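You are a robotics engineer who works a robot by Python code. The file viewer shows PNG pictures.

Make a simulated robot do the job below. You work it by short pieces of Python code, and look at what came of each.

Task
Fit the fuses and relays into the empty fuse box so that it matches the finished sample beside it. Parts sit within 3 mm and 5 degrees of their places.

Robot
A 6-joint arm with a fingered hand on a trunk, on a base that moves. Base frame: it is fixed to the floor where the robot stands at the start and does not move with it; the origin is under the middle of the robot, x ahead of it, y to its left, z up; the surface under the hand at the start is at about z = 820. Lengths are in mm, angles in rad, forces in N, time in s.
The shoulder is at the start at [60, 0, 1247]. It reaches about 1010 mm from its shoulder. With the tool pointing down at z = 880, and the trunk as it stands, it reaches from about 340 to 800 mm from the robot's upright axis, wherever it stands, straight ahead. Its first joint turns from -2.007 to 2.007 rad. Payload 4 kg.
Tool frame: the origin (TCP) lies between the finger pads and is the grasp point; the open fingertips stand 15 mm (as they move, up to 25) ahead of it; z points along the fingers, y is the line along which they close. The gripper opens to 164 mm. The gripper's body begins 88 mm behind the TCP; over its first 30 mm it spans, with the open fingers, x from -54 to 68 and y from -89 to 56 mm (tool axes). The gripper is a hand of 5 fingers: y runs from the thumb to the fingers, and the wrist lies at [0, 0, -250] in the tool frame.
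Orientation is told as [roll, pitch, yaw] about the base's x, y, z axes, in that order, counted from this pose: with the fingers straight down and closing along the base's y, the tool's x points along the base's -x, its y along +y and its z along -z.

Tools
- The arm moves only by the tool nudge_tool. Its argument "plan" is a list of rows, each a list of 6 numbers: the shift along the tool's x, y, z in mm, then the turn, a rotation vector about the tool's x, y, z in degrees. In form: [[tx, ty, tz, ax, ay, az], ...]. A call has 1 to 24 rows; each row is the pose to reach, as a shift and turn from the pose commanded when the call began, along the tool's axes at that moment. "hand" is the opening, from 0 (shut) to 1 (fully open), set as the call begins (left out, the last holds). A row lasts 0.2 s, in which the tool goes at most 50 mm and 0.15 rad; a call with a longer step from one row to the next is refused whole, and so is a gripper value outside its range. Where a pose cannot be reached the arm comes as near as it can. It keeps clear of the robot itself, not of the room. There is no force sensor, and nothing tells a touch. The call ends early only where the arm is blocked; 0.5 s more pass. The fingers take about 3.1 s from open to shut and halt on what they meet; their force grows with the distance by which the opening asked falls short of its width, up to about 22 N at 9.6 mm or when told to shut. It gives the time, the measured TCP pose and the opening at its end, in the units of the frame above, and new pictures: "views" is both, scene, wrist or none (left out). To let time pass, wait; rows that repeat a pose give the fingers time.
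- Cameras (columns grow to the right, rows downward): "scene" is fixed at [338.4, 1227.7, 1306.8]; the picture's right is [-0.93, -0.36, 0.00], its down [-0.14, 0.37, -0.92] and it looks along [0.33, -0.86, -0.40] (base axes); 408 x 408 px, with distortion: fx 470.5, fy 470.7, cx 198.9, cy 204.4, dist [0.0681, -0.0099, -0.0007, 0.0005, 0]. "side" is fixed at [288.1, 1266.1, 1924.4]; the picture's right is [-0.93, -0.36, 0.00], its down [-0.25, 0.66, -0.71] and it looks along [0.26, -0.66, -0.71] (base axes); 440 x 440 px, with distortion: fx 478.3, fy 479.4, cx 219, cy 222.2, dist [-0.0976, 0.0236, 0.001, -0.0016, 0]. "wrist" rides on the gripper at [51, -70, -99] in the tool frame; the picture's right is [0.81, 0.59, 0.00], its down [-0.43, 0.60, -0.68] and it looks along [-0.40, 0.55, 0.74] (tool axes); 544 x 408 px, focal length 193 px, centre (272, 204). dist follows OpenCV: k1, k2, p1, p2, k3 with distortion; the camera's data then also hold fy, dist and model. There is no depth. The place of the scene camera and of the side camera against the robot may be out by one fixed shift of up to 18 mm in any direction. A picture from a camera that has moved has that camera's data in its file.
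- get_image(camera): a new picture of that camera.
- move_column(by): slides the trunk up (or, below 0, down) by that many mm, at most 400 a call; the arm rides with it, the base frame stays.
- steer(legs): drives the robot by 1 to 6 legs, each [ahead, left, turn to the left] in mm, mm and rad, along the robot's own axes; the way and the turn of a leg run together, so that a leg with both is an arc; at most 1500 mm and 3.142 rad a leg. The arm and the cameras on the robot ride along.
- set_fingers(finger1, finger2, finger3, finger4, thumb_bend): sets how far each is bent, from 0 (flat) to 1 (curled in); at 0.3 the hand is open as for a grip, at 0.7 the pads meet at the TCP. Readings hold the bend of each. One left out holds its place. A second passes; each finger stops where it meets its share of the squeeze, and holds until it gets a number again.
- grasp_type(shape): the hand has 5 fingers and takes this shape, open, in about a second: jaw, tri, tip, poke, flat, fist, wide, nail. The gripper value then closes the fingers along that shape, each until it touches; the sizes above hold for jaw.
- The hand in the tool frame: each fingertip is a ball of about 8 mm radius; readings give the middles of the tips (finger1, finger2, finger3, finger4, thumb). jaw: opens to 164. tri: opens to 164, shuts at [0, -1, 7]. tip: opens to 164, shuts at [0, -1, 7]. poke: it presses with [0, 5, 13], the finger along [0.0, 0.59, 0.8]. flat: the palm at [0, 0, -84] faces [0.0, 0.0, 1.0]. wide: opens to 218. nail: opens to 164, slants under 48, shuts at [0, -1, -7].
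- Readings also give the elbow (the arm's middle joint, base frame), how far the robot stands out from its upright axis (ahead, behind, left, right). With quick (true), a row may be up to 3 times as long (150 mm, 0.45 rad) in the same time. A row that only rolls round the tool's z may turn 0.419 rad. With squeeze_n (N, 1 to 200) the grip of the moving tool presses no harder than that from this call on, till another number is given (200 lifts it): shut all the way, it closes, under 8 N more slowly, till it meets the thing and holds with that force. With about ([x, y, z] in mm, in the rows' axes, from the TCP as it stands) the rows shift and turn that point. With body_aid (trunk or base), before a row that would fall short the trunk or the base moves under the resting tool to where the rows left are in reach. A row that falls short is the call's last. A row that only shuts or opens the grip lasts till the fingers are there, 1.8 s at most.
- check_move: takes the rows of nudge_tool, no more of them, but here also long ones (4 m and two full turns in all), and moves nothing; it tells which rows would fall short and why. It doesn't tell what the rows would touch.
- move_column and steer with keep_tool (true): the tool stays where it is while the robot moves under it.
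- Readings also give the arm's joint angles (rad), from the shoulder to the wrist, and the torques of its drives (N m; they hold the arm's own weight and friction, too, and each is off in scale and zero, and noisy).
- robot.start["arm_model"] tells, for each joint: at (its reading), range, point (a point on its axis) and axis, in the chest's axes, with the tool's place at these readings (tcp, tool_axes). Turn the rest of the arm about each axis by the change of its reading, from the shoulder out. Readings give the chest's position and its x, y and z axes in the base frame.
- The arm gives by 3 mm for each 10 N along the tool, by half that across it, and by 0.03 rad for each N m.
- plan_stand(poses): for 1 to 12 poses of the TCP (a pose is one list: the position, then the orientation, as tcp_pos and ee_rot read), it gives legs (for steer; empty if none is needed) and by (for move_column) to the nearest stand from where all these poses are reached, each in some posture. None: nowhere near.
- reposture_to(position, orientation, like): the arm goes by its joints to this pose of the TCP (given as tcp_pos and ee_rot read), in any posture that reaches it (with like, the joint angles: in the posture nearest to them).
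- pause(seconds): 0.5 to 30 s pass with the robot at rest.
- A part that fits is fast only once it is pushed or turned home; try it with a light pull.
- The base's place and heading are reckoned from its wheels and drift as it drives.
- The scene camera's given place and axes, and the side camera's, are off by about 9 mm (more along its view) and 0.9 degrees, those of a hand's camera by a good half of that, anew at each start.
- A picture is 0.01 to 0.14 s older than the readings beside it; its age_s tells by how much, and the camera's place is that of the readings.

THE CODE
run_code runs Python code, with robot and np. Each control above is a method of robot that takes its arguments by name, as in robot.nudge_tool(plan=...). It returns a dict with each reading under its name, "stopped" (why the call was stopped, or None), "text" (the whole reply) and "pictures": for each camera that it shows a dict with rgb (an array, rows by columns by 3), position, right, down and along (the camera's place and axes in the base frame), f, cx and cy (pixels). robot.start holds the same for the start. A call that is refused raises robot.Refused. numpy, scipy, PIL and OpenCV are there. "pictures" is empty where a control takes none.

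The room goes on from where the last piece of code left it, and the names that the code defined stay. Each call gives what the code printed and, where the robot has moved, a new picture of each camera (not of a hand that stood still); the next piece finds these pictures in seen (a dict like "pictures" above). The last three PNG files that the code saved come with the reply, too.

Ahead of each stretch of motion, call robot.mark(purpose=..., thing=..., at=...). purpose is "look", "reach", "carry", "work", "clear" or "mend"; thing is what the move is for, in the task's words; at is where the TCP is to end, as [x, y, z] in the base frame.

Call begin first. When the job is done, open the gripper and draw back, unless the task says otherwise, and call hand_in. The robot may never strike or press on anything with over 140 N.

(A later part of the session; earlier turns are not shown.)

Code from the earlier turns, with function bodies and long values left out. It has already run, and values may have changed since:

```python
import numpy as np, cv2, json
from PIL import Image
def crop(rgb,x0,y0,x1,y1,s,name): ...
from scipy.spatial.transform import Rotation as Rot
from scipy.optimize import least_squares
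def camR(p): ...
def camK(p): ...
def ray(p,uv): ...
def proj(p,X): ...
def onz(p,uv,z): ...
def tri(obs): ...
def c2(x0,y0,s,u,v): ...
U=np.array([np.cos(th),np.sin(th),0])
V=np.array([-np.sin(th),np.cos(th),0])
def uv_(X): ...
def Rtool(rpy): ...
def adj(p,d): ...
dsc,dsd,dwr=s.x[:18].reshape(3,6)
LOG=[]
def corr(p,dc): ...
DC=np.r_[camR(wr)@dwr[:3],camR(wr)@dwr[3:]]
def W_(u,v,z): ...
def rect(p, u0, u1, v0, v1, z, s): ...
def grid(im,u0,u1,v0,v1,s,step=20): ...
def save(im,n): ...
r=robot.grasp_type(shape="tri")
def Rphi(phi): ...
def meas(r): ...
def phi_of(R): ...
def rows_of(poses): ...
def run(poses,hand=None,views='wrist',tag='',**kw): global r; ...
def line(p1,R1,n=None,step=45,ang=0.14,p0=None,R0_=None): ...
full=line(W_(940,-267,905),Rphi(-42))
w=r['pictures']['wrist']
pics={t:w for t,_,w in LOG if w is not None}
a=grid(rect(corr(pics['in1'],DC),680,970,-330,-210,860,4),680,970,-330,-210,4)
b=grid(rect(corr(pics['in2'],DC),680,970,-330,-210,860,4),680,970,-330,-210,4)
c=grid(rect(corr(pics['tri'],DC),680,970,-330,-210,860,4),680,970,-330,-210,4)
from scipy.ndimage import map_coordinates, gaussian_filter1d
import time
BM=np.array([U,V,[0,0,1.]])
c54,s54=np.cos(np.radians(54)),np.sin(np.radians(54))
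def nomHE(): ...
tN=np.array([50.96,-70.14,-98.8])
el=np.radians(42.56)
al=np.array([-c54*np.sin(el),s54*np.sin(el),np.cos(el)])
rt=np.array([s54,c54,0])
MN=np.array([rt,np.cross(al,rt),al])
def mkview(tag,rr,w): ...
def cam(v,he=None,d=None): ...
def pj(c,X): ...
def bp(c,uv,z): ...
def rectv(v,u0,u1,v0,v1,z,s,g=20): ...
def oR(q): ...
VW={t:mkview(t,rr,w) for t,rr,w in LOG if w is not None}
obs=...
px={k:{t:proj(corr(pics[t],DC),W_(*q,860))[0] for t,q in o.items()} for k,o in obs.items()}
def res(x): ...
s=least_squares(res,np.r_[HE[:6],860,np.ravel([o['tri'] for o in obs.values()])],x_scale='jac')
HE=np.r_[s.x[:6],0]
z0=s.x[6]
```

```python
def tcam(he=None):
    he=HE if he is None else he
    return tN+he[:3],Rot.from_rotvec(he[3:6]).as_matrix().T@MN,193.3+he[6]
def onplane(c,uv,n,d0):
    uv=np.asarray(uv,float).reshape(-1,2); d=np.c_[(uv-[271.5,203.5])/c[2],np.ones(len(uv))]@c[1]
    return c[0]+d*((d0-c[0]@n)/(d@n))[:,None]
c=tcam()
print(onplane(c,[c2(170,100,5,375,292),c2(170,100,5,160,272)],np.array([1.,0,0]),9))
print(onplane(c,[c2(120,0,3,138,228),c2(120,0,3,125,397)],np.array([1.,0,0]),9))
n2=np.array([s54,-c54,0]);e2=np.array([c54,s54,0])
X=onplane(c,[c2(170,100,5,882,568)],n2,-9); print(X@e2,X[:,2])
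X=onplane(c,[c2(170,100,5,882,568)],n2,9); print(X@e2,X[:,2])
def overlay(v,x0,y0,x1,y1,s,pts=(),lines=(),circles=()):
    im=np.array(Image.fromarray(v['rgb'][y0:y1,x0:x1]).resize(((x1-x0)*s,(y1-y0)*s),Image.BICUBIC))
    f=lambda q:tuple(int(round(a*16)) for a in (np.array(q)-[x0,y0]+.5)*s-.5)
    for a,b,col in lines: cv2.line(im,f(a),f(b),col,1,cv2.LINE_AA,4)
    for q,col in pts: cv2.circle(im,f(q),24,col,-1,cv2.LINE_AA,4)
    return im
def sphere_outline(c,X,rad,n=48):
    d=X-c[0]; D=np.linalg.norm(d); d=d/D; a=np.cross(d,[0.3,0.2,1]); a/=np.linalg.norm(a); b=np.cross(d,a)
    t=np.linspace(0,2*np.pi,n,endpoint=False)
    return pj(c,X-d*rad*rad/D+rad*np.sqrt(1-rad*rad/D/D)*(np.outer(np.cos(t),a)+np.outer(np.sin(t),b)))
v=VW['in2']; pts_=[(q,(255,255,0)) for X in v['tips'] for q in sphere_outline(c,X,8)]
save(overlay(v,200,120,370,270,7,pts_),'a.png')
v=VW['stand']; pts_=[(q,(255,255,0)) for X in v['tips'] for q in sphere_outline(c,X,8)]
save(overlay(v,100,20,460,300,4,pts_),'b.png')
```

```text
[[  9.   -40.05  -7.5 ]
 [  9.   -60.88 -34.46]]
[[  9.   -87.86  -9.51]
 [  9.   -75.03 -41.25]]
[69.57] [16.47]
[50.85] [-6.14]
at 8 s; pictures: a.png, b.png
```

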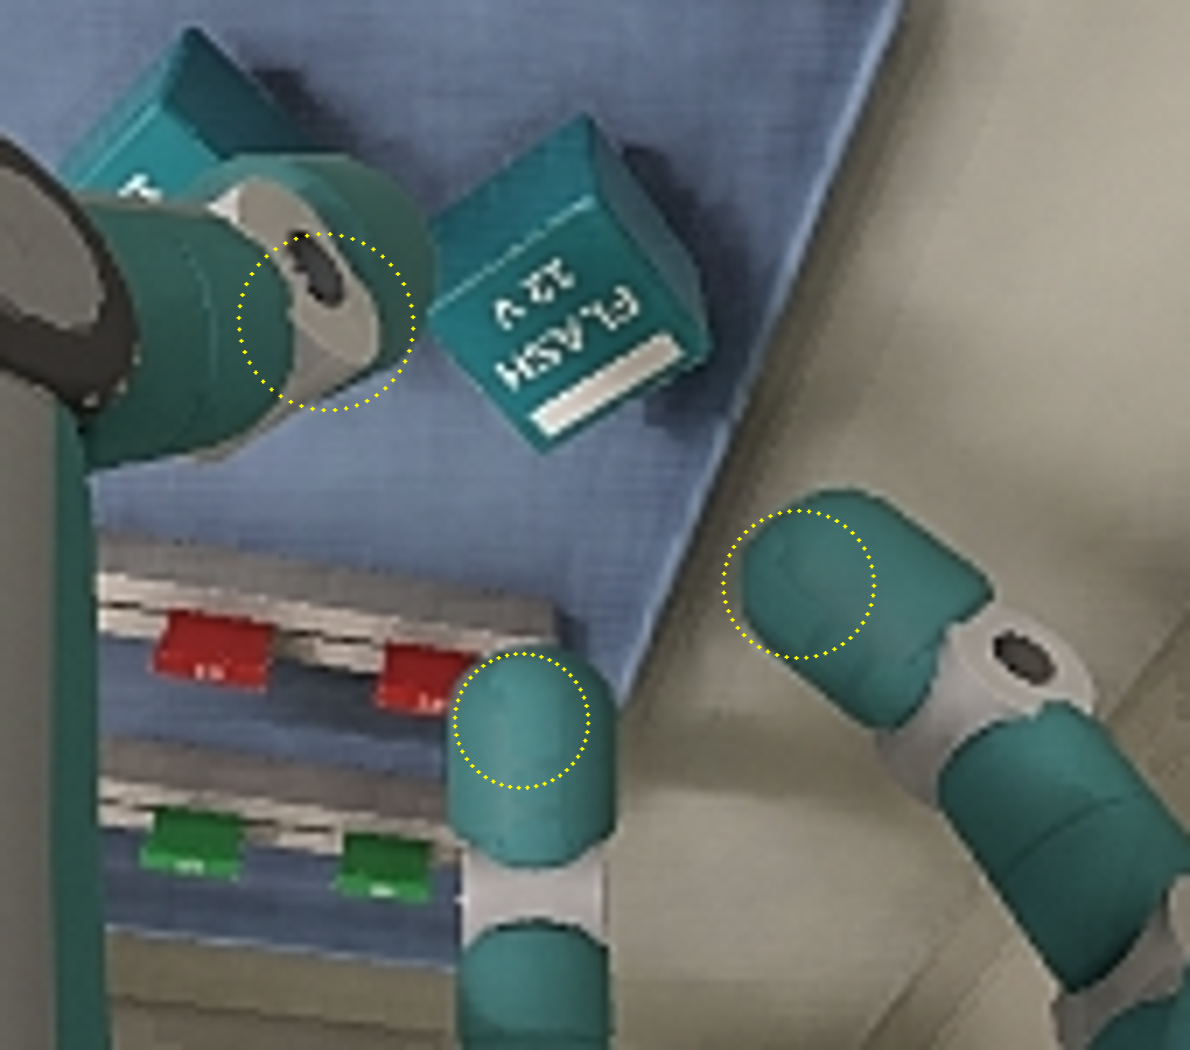

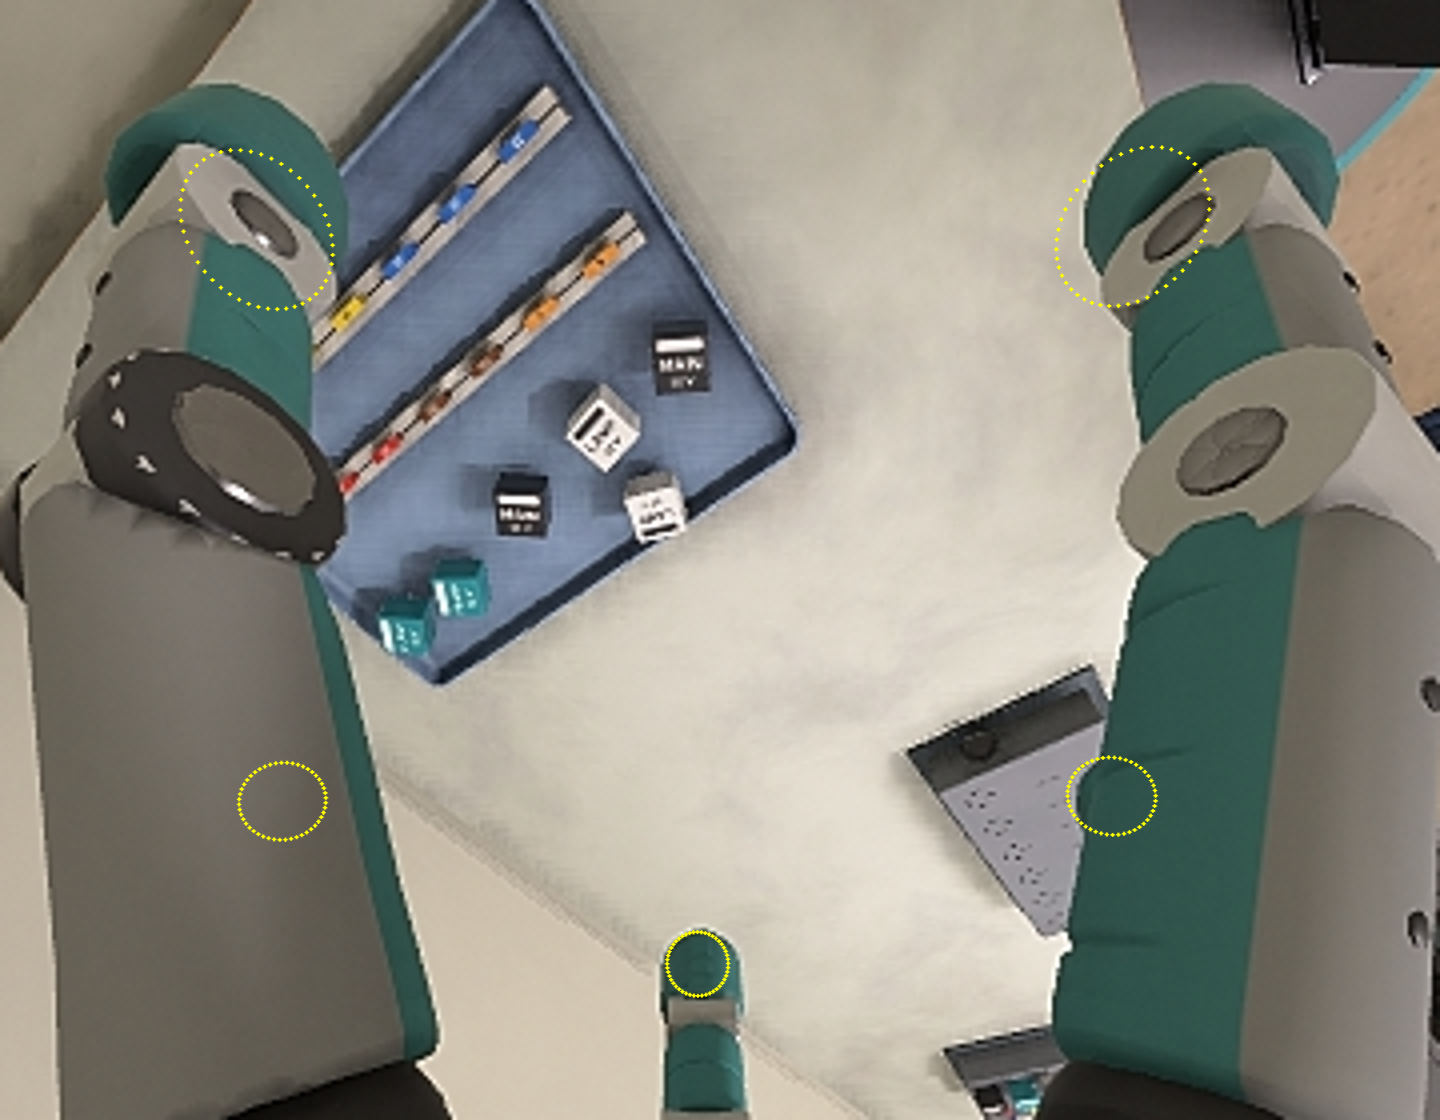

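```python
AZ=[-18,54,126,198,-90]
def hand_spheres(tips):
    out=[]
    for az,t in zip(AZ,tips):
        e=np.array([np.cos(np.radians(az)),np.sin(np.radians(az)),0]); z=np.array([0,0,1.]); rr=t@e
        a1=np.radians(np.interp(rr,[8,30,90,118],[47,37,-8,-45])); a2=np.radians(np.interp(rr,[8,30,90,118],[40,35,-20,-45]))
        t0=t+1.5*e; j1=t0+19*(np.sin(a1)*e-np.cos(a1)*z); j2=j1+33*(np.sin(a2)*e-np.cos(a2)*z); b=36*e-88*z
        for A,B,ra,rb in((t0,j1,9.8,10.8),(j1,j2,10.3,11),(j2,b,12,12)):
            for k in np.linspace(0,1,9): out.append((A+(B-A)*k,ra+(rb-ra)*k))
    return out
def hand_mask(v,grow=2):
    m=np.zeros((408,544),np.uint8); c=tcam()
    for X,rad in hand_spheres(v['tips']):
        if ((X-c[0])@c[1].T)[2]>rad+5: cv2.fillConvexPoly(m,np.clip(sphere_outline(c,X,rad),-2000,2000).round().astype(np.int32),1)
    m[315:]=1
    return cv2.dilate(m,np.ones((2*grow+1,)*2,np.uint8))>0
# ---- models: list of straight edges in the part's frame
def box_edges(lo,hi,rho,which=None):
    E=[]
    for ax in range(3):
        i,j=[k for k in range(3) if k!=ax]
        for si in(-1,1):
            for sj in(-1,1):
                a=np.zeros(3); a[i]=(hi[i]-rho) if si>0 else (lo[i]+rho); a[j]=(hi[j]-rho) if sj>0 else (lo[j]+rho)
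                b=a.copy(); a[ax]=lo[ax]+rho; b[ax]=hi[ax]-rho
                E.append((a,b,np.eye(3)[i]*si,np.eye(3)[j]*sj,rho))
    return E
def flat_edges(a0,a1,b0,b1,z=0):
    C=np.array([[a0,b0,z],[a1,b0,z],[a1,b1,z],[a0,b1,z]],float); n=np.array([0,0,1.])
    return [(C[k],C[(k+1)%4],n,None,0) for k in range(4)]
def relay_model(g): # La,Lb,H,s0,s1,sb
    return box_edges([-g[0],-g[1],-g[2]],[g[0],g[1],0],0.8)+flat_edges(g[3],g[4],-g[5],g[5],0.1)
def edge_geo(E,q,c,idx,ts):
    R=oR(q); A=np.array([e[0] for e in E])[idx]@R.T+q[:3]; B=np.array([e[1] for e in E])[idx]@R.T+q[:3]
    X=A+(B-A)*ts[:,None]; T=(B-A)/np.linalg.norm(B-A,axis=1)[:,None]
    m=np.cross(T,X-c[0]); m/=np.linalg.norm(m,axis=1)[:,None]
    o=np.array([e[2]+(e[3] if e[3] is not None else 0) for e in E])[idx]@R.T
    rho=np.array([e[4] for e in E])[idx]
    X=X+m*(np.sign((m*o).sum(1))*rho)[:,None]
    u=pj(c,X); t=pj(c,X+0.5*T)-u; t/=np.linalg.norm(t,axis=1)[:,None]
    return u,np.c_[-t[:,1],t[:,0]]
def find_edges(v,E,q,c,rng=2.5,mask=None,thr=6,skip=(),ends=1.2):
    R=oR(q); idx=[];ts=[]
    for k,(a,b,n1,n2,rho) in enumerate(E):
        if k in skip: continue
        A,B=R@a+q[:3],R@b+q[:3]; d=c[0]-(A+B)/2; d/=np.linalg.norm(d)
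        f1=(R@n1)@d
        if n2 is None:
            if f1<0.1: continue
        elif f1*((R@n2)@d)>0: continue
        if ((A-c[0])@c[1][2])<10: continue
        u=pj(c,[A,B]); L=np.linalg.norm(u[1]-u[0])
        if L<2*ends+0.5 or L>900: continue
        n=int(max(1,(L-2*ends)/1.5)); 
        for t in (np.linspace(ends/L,1-ends/L,n) if n>1 else [0.5]): idx.append(k); ts.append(t)
    if not idx: return None
    idx=np.array(idx);ts=np.array(ts); u,n=edge_geo(E,q,c,idx,ts)
    ok=(u[:,0]>4)&(u[:,0]<539)&(u[:,1]>4)&(u[:,1]<403)
    if mask is not None: ok&=~mask[np.clip(u[:,1].round().astype(int),0,407),np.clip(u[:,0].round().astype(int),0,543)]
    idx,ts,u,n=idx[ok],ts[ok],u[ok],n[ok]
    if len(idx)==0: return None
    ss=np.arange(-rng-1.5,rng+1.51,0.25); t=np.c_[n[:,1],-n[:,0]]; prof=0
    for k in(-0.7,0,0.7):
        Q=u[:,None]+n[:,None]*ss[None,:,None]+t[:,None]*k
        prof=prof+np.stack([map_coordinates(v['img'][...,ch],[Q[...,1],Q[...,0]],order=1) for ch in range(3)],-1)/3
    G=gaussian_filter1d(prof,1.6,axis=1,order=1)*4; g=np.linalg.norm(G,axis=2)
    sc_=g*np.exp(-0.5*(ss/(rng*0.8))**2); sc_[:,np.abs(ss)>rng]=0
    pk=np.zeros_like(g,bool); pk[:,1:-1]=(g[:,1:-1]>=g[:,:-2])&(g[:,1:-1]>=g[:,2:]); sc_*=pk
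    j=sc_.argmax(1); ar=np.arange(len(j)); good=(sc_[ar,j]>0)&(g[ar,j]>thr); j=np.clip(j,1,len(ss)-2)
    y0,y1,y2=g[ar,j-1],g[ar,j],g[ar,j+1]; off=ss[j]+0.25*0.5*(y0-y2)/np.minimum(y0-2*y1+y2,-1e-6)
    wt=np.clip(y1/30,0.3,1)
    return dict(idx=idx[good],ts=ts[good],u=(u+n*off[:,None])[good],w=wt[good])
def edge_res(E,q,c,o):
    u,n=edge_geo(E,q,c,o['idx'],o['ts']); return ((o['u']-u)*n).sum(1)*o['w']
def rob(x,k=0.4): return np.sign(x)*k*np.sqrt(np.log1p((x/k)**2))
def draw_model(E,q,c,col=(255,255,0)):
    R=oR(q); L=[]
    for k,(a,b,n1,n2,rho) in enumerate(E):
        A,B=R@a+q[:3],R@b+q[:3]; d=c[0]-(A+B)/2
        if ((A-c[0])@c[1][2])<10: continue
        if (n2 is None and (R@n1)@d>0) or (n2 is not None and ((R@n1)@d)*((R@n2)@d)<0):
            u,_=edge_geo(E,q,c,np.array([k,k]),np.array([0,1.])); L.append((u[0],u[1],col))
    return L
def stripe2q(u,v_,a): return np.array([u-9.7*np.cos(np.radians(a)),v_-9.7*np.sin(np.radians(a)),z0,a,0,0])
REL={'tA':stripe2q(951.5,-276.15,-42),'tB':stripe2q(901.5,-273.9,-40),'bA':stripe2q(819.5,-292.4,-127),'wA':stripe2q(767.5,-230.8,67),'wB':stripe2q(760.4,-300.3,-82),'bB':stripe2q(700.5,-303,-122)}
GR=np.array([14,14,25,7.7,11.7,11.])
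for v in VW.values(): v['mask']=hand_mask(v)
def fit_all(views,rngs=(2.5,1.5,1.2)):
    global HE,GR
    keys=list(REL)
    for rng in rngs:
        E=relay_model(GR)
        O=[(i,j,find_edges(VW[t],E,REL[k],cam(VW[t]),rng,VW[t]['mask'])) for i,t in enumerate(views) for j,k in enumerate(keys) if not(t!='tri' and k=='bB')]
        O=[o for o in O if o[2] is not None and len(o[2]['idx'])>3]; nv=len(views)
        def un(x): return x[:7],x[7:13],x[13],x[14:14+6*nv].reshape(-1,6),x[14+6*nv:].reshape(-1,3)
        def res(x):
            he,g,z,ds,qs=un(x); E=relay_model(g); cs=[cam(VW[t],he,ds[i]) for i,t in enumerate(views)]
            out=[rob(edge_res(E,np.array([qs[j,0],qs[j,1],z,qs[j,2],0,0]),cs[i],o))/0.45 for i,j,o in O]
            return np.concatenate(out+[he[:3]/5,he[3:6]/0.008,[he[6]/0.3],(ds[:,:3]/0.4).ravel(),(ds[:,3:]/0.0008).ravel()])
        x0=np.r_[HE,GR,REL[keys[0]][2],np.ravel([VW[t]['d'] for t in views]),np.ravel([REL[k][[0,1,3]] for k in keys])]
        s=least_squares(res,x0,x_scale='jac',max_nfev=15); HE,GR,z,ds,qs=un(s.x)
        for i,t in enumerate(views): VW[t]['d']=ds[i]
        for j,k in enumerate(keys): REL[k]=np.array([qs[j,0],qs[j,1],z,qs[j,2],0,0])
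        sig=np.sqrt(np.diag(np.linalg.pinv(s.jac.T@s.jac)))
        print(len(s.fun),np.sqrt(2*s.cost/len(s.fun))*.45,HE[:3],np.degrees(HE[3:6]),HE[6],GR,z,'sig',sig[:3],np.degrees(sig[3:6]),sig[13])
    print(ds*[1,1,1,57.3,57.3,57.3]); print(REL)
t0=time.time(); fit_all(['tri','in1','in2']); print(time.time()-t0)
for t,n in(('in1','a.png'),('in2','b.png')):
    v=VW[t]; cs,_=cv2.findContours(v['mask'].astype(np.uint8),cv2.RETR_LIST,cv2.CHAIN_APPROX_NONE)
    save(overlay(v,0,0,360,260,4,[(q[0],(255,0,255)) for cc in cs for q in cc[::3]],[l for k in REL for l in draw_model(relay_model(GR),REL[k],cam(v))]),n)
```

```text
1158 0.2739228695075735 [-0.38 -2.2  -0.34] [ 0.28 -0.39  0.38] -0.2984147567035808 [13.65 13.74 24.87  6.72 11.19 10.6 ] 856.5268123814118 sig [0.83 1.13 5.  ] [0.08 0.23 0.23] 5.0768042854463955
1140 0.2177960482681769 [-0.46 -2.18 -0.35] [ 0.29 -0.38  0.38] -0.2580395666568184 [13.69 13.74 24.83  6.7  11.16 10.6 ] 856.482029338421 sig [0.82 1.12 5.  ] [0.08 0.23 0.23] 5.07486115442865
1131 0.18600167029302284 [-0.52 -2.   -0.34] [ 0.33 -0.39  0.36] -0.21408898029817117 [13.71 13.75 24.84  6.68 11.15 10.6 ] 856.4588255981947 sig [0.82 1.12 5.  ] [0.08 0.23 0.23] 5.07485979595177
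[[ 0.07 -0.22  0.01 -0.01 -0.01  0.  ]
 [ 0.23  0.46  0.3   0.01 -0.01 -0.  ]
 [-0.3  -0.24 -0.32  0.01 -0.   -0.  ]]
{'tA': array([ 943.62, -271.46,  856.46,  -42.07,    0.  ,    0.  ]), 'tB': array([ 894.34, -270.2 ,  856.46,  -37.59,    0.  ,    0.  ]), 'bA': array([ 825.85, -285.98,  856.46, -130.02,    0.  ,    0.  ]), 'wA': array([ 765.58, -240.53,  856.46,   68.41,    0.  ,    0.  ]), 'wB': array([ 760.45, -292.04,  856.46,  -81.38,    0.  ,    0.  ]), 'bB': array([ 706.53, -295.7 ,  856.46, -124.34,    0.  ,    0.  ])}
14.165899991989136
at 8 s; pictures: a.png, b.png
```

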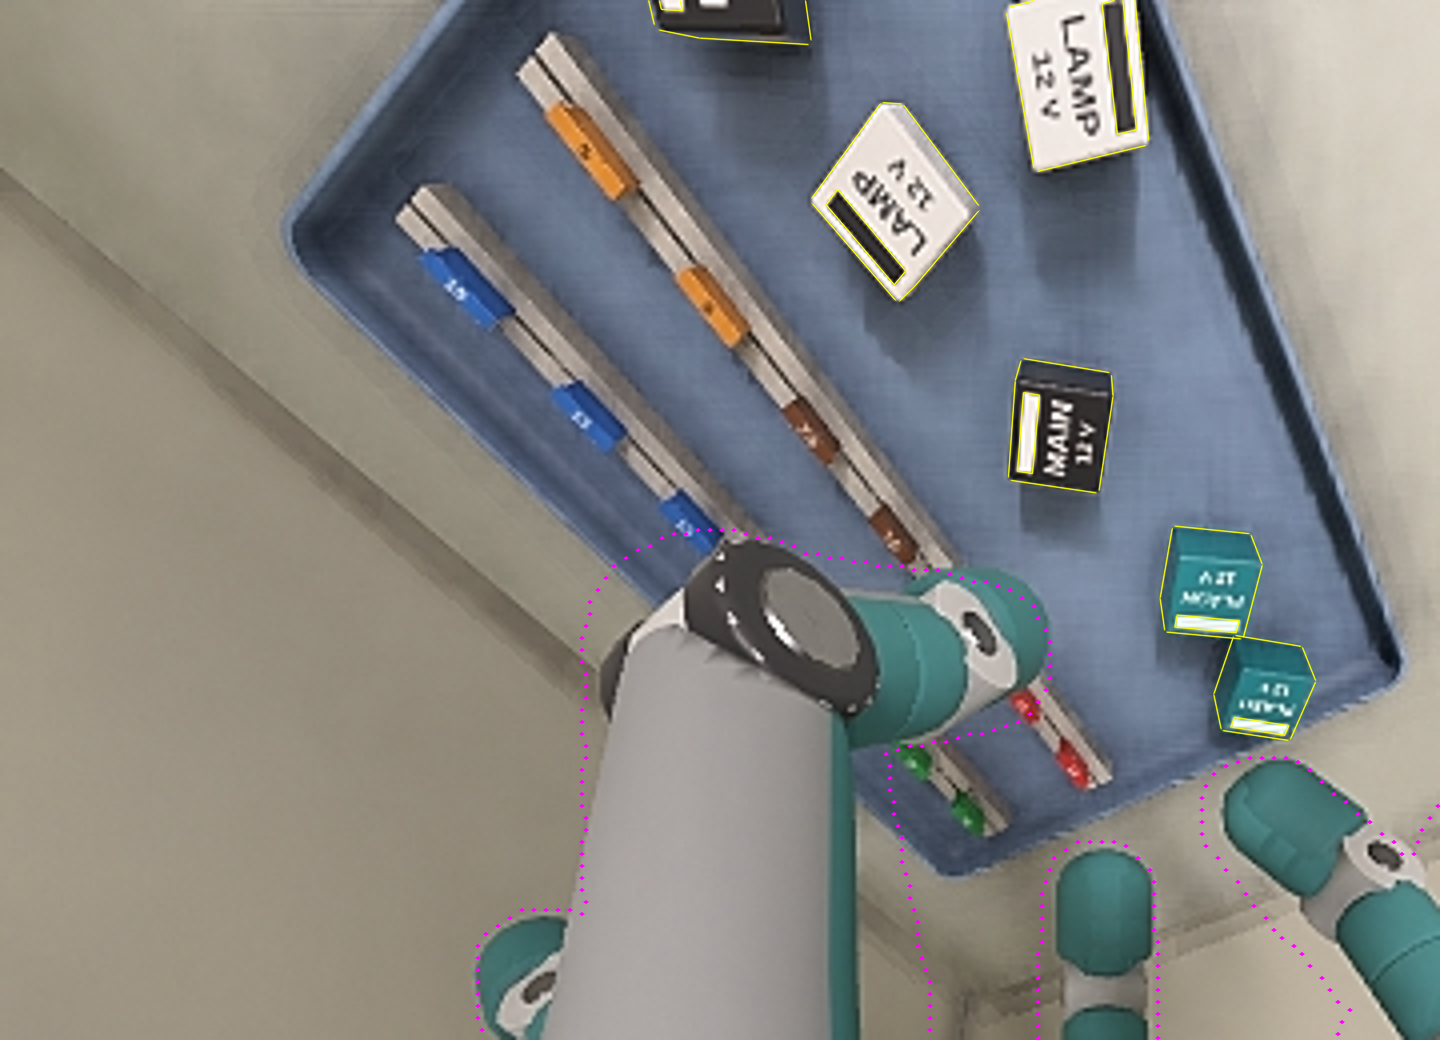

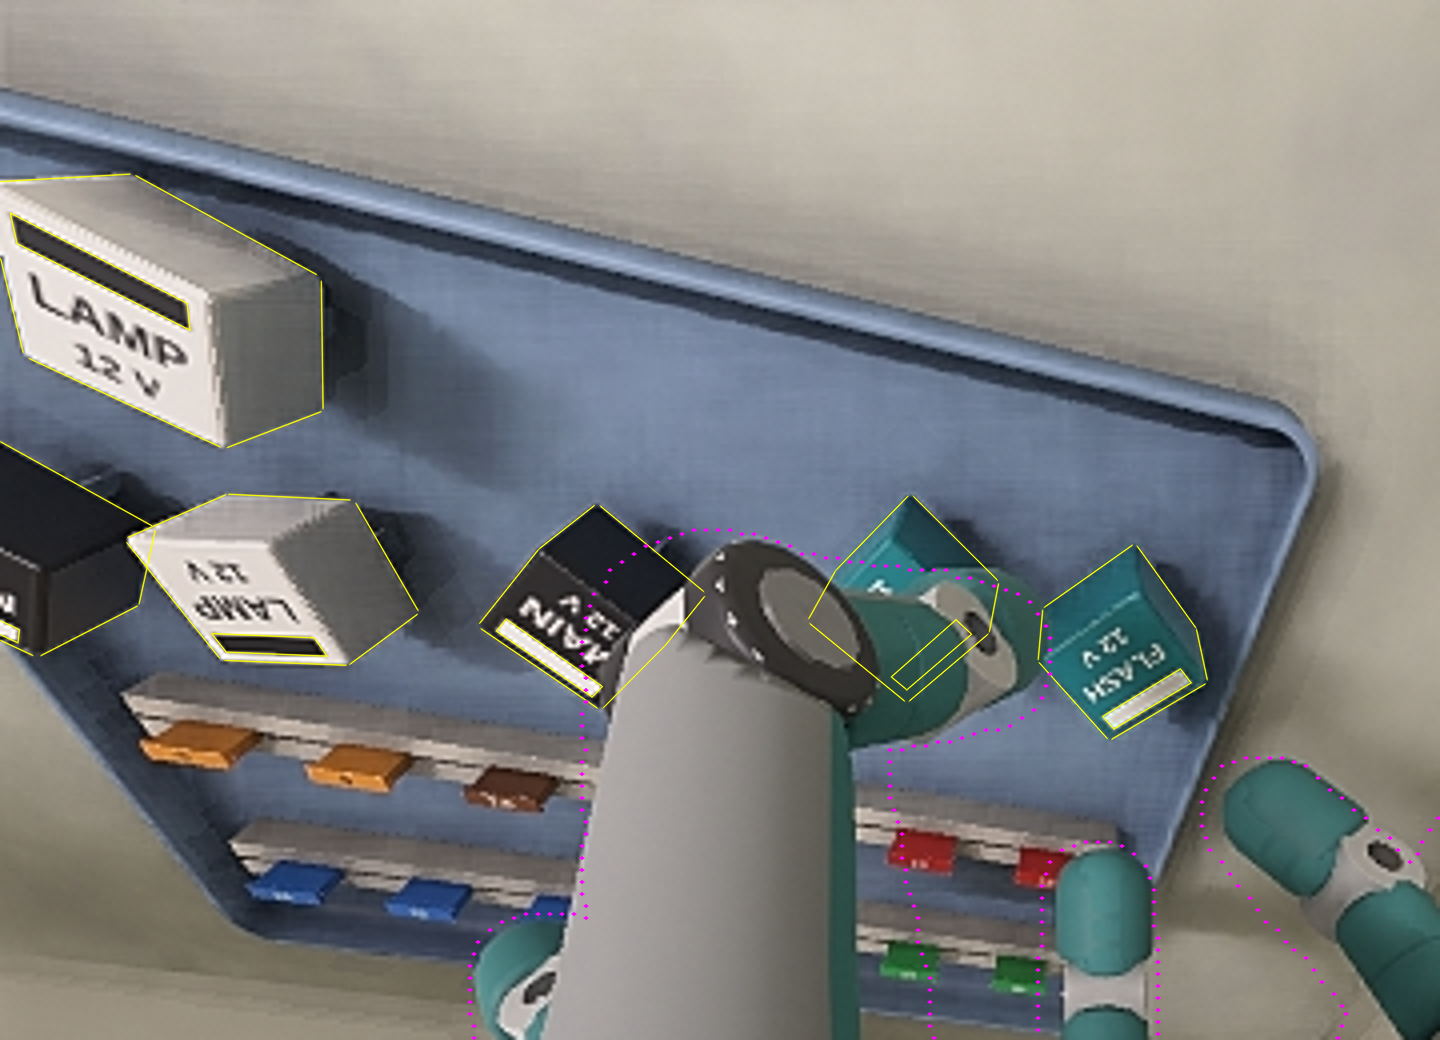

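```python
ims=[]
for dz in(-0.34,-3):
    he=HE.copy(); he[2]=dz; c=tcam(he); v=VW['in1']
    ims.append(overlay(v,225,130,355,250,6,[(q,(255,255,0)) for X in v['tips'] for q in sphere_outline(c,X,8)]))
save(np.hstack(ims),'a.png')
ims=[]
for dz in(-0.34,-3):
    he=HE.copy(); he[2]=dz; c=tcam(he); v=VW['tri']
    ims.append(overlay(v,255,190,405,300,5,[(q,(255,255,0)) for X in v['tips'] for q in sphere_outline(c,X,8)]))
save(np.hstack(ims),'b.png')
sdn=adj(seen['side'],dsd); scn=adj(seen['scene'],dsc)
crop(seen['scene']['rgb'],120,70,210,175,10,'c.png')
```

```text
at 8 s; pictures: a.png, b.png, c.png
```

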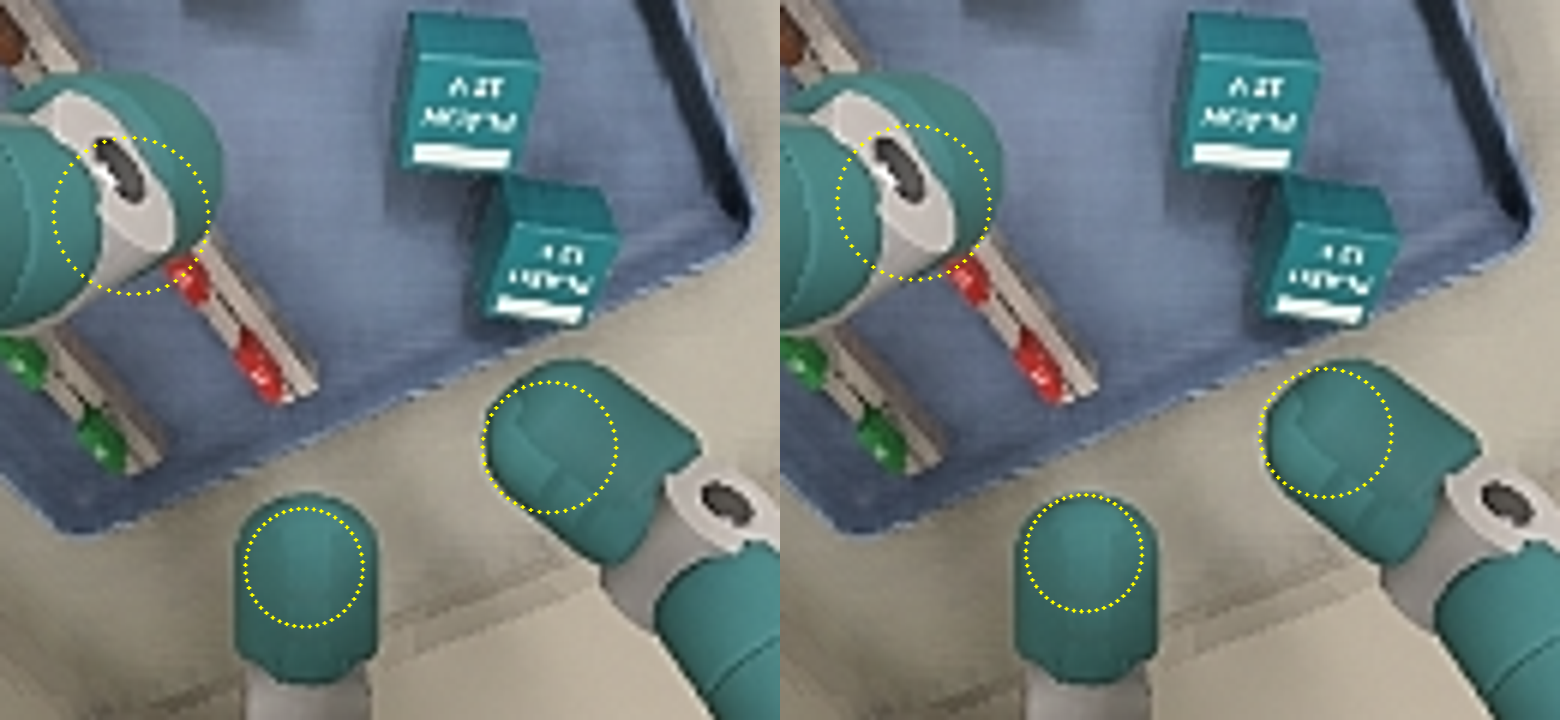

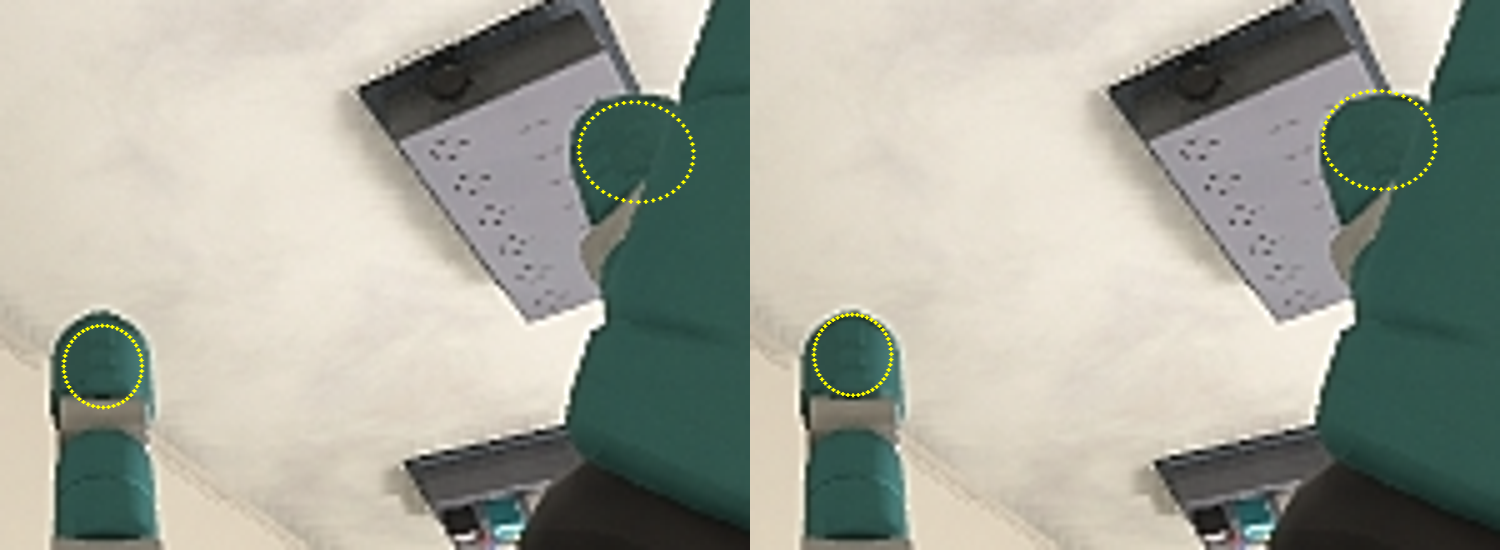

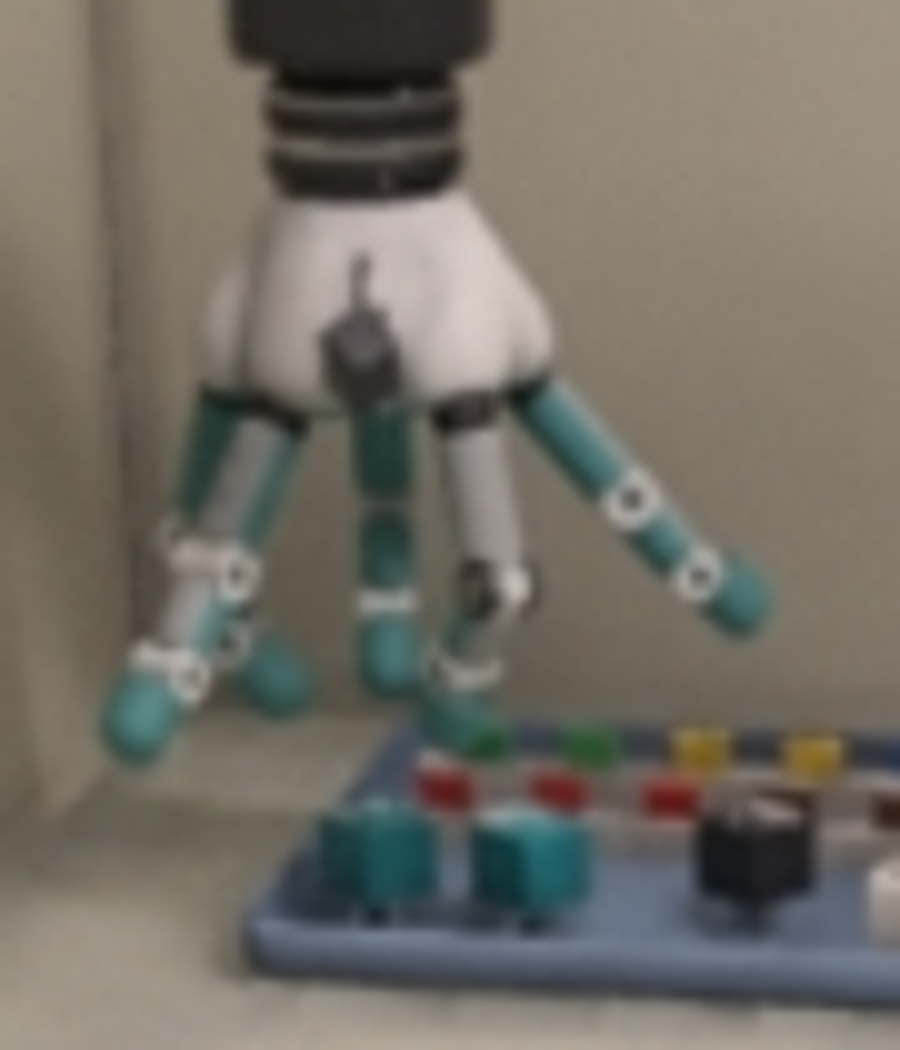

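```python
dz=-2.8-HE[2]; HE[2]=-2.8
for k in REL: REL[k][2]-=dz
print(REL['tA'])
def B_(x): return BM.T@np.asarray(x,float)   # bench -> base
def addview(tag=None):
    tag=tag or LOG[-1][0]; v=mkview(tag,LOG[-1][1],LOG[-1][2]); v['mask']=hand_mask(v); VW[tag]=v; return v
def pose(v): return v['p']+v['d'][:3],Rot.from_rotvec(v['d'][3:]).as_matrix()@v['R']
def verr(v):
    p,R=pose(v); pc,Rc=v['r']['cmd']
    return p-BM@pc,np.degrees(Rot.from_matrix(R@(BM@Rc).T).as_rotvec())
print(verr(VW['in1']),verr(VW['in2']))
def dirv(a): return np.array([np.cos(np.radians(a)),np.sin(np.radians(a)),0])
def fit_view(v,items,rngs=(2.5,1.2),sp=0.4,sr=0.0008):
    # refine the view's pose against things that stand still
    for rng in rngs:
        O=[(E,q,find_edges(v,E,q,cam(v),rng,v['mask'])) for E,q in items]; O=[o for o in O if o[2] is not None and len(o[2]['idx'])>2]
        def res(d):
            c=cam(v,None,d); return np.concatenate([rob(edge_res(E,q,c,o))/0.45 for E,q,o in O]+[d[:3]/sp,d[3:]/sr])
        s=least_squares(res,v['d'],x_scale='jac',max_nfev=20); v['d']=s.x
    return len(s.fun),np.sqrt(2*s.cost/len(s.fun))*.45
q=REL['tA']; e,_=verr(VW['in2'])
T=q[:3]+2.3*dirv(q[3])+[0,0,-2.5]
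Rg=Rphi(q[3]); c_=T-e
robot.mark(purpose="reach",thing="teal relay",at=[float(x) for x in B_(T)])
run([(B_(c_+[0,0,30]),Rg),(B_(c_+[0,0,12]),Rg),(B_(c_+[0,0,3]),Rg),(B_(c_),Rg)],tag='tA_g')
v=addview(); print(fit_view(v,[(relay_model(GR),REL[k]) for k in REL]),v['d'],verr(v),pose(v)[0]-T)
save(overlay(v,170,100,380,280,6,[(q,(255,0,255)) for X in v['tips'] for q in sphere_outline(tcam(),X,8)],[l for k in REL for l in draw_model(relay_model(GR),REL[k],cam(v))]),'a.png')
```

```text
[ 943.62 -271.46  858.92  -42.07    0.      0.  ]
(array([-1.32, -1.88,  0.36]), array([-0.08,  0.09,  0.01])) (array([-2.41, -2.25,  0.46]), array([ 0.18, -0.06, -0.12]))
tA_g t 9.6 stop None uvz [ 947.72 -272.3   856.  ] err [-0.01 -1.55  0.04] rot [ 0.21 -0.11  0.07] w 46.0
(272, np.float64(0.21257377505215352)) [-0.9  -0.2   0.35 -0.    0.    0.  ] (array([-0.82, -2.23,  0.55]), array([ 0.22, -0.06,  0.15])) [1.59 0.02 0.08]
at 10 s; pictures: scene, wrist, side, a.png
```

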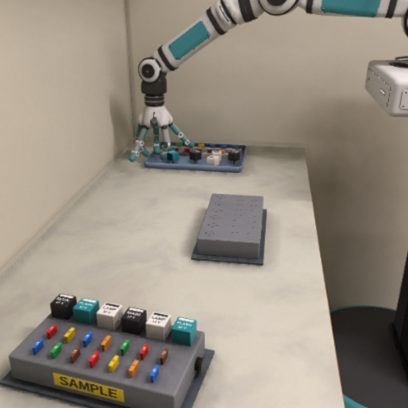

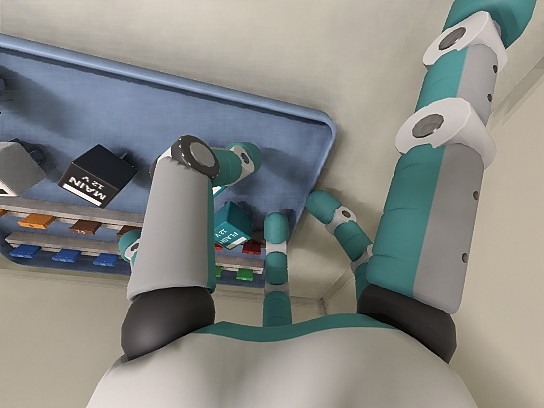

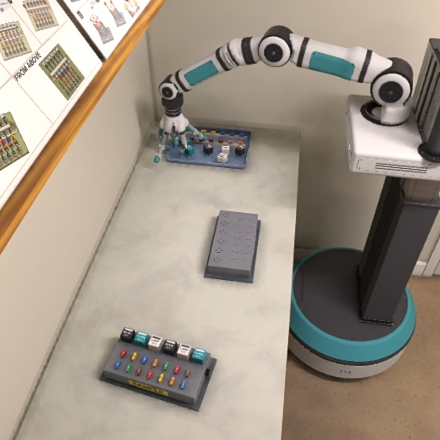

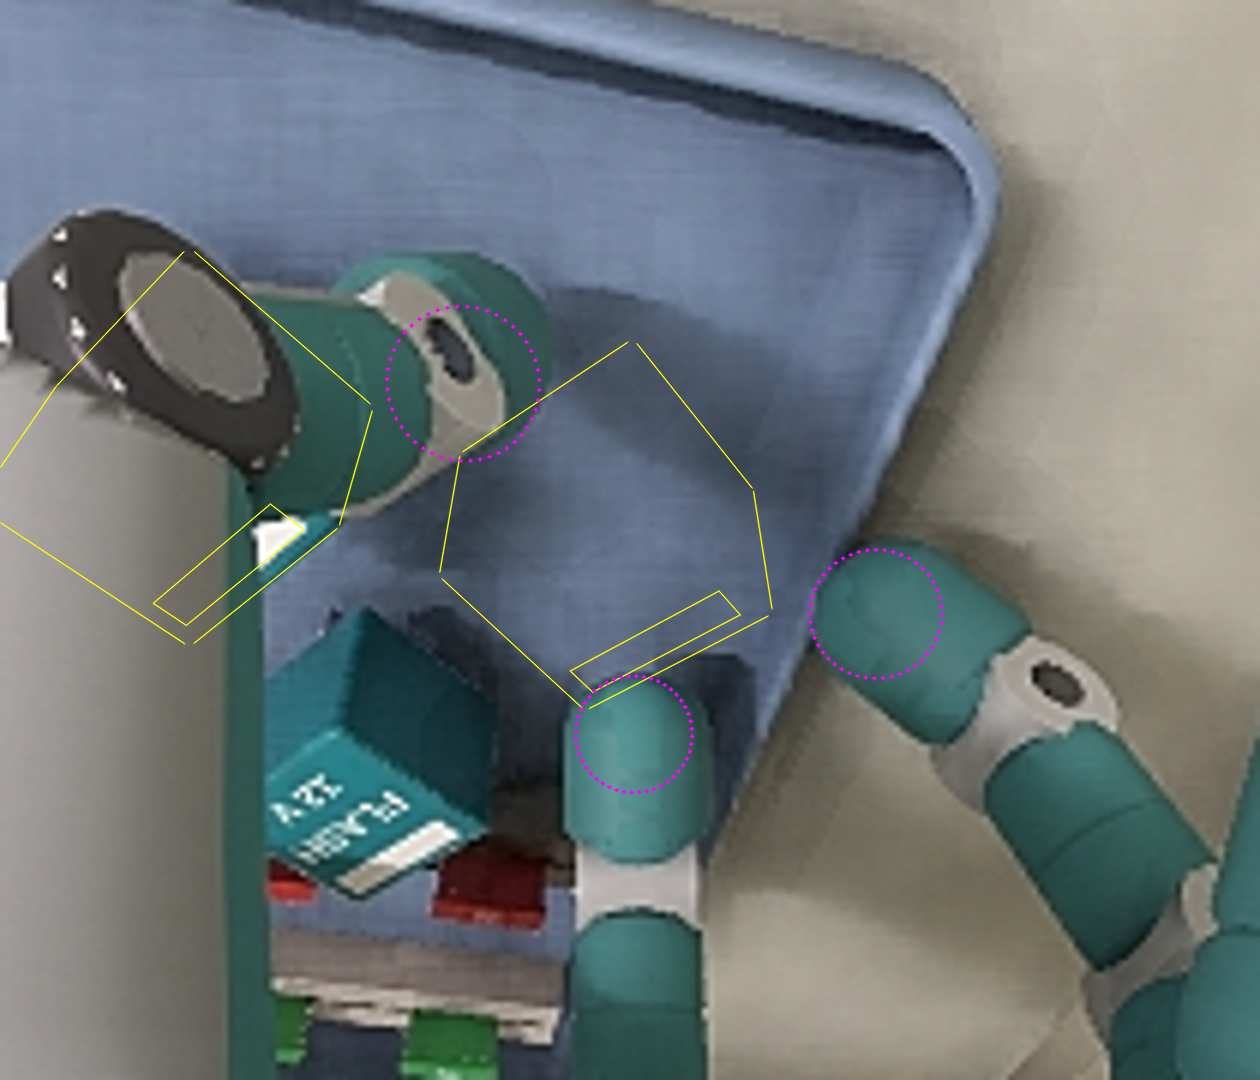

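```python
print(r['text'])
crop(seen['scene']['rgb'],120,100,210,180,12,'a.png')
crop(seen['side']['rgb'],145,100,235,180,12,'b.png')
w=seen['wrist']; crop(w['rgb'],170,100,380,280,6,'c.png')
v=VW['tA_g']; print(bp(cam(v),[c2(170,100,6,340,730),c2(170,100,6,487,835),c2(170,100,6,355,897)],859))
```

```text
time: 9.6
tcp_pos: [984.3, -59.0, 856.0]
ee_rot: [-0.001, 0.004, -2.084]
gripper_width: 46.0
shape: tri
bend: [0.0, 0.59, 0.59, 0.0, 0.59]
fingertips: [[110.8, -35.9, -9.3], [19.5, 24.6, 6.2], [-17.8, 24.9, 6.5], [-110.4, -36.0, -9.0], [-0.2, -30.3, 6.4]]
joint angles: [0.164, 1.299, 0.0, 0.874, 0.005, 0.967, 0.565]
joint torques: [0.35, -27.34, 0.35, -9.13, -0.09, -0.01, 0.02]
elbow: [624.7, -81.2, 1302.7]
joints allow a turn about the tool's z of: [2.443, -3.491]
trunk travel left (down, up): [-775.0, 215.0]
robot x, y, heading: [216.7, -113.4, 0.224]
stands out: [832.0, 342.0, 308.0, 313.0]
chest position: [220.7, -113.1, 1246.2]
chest axes: [[0.9761, 0.2175, -0.0025], [-0.2175, 0.9761, -0.0004], [0.0024, 0.0009, 1.0]]
[[ 914.98 -299.9   859.  ]
 [ 935.88 -317.38  859.  ]
 [ 918.81 -335.8   859.  ]]
at 10 s; pictures: a.png, b.png, c.png
```

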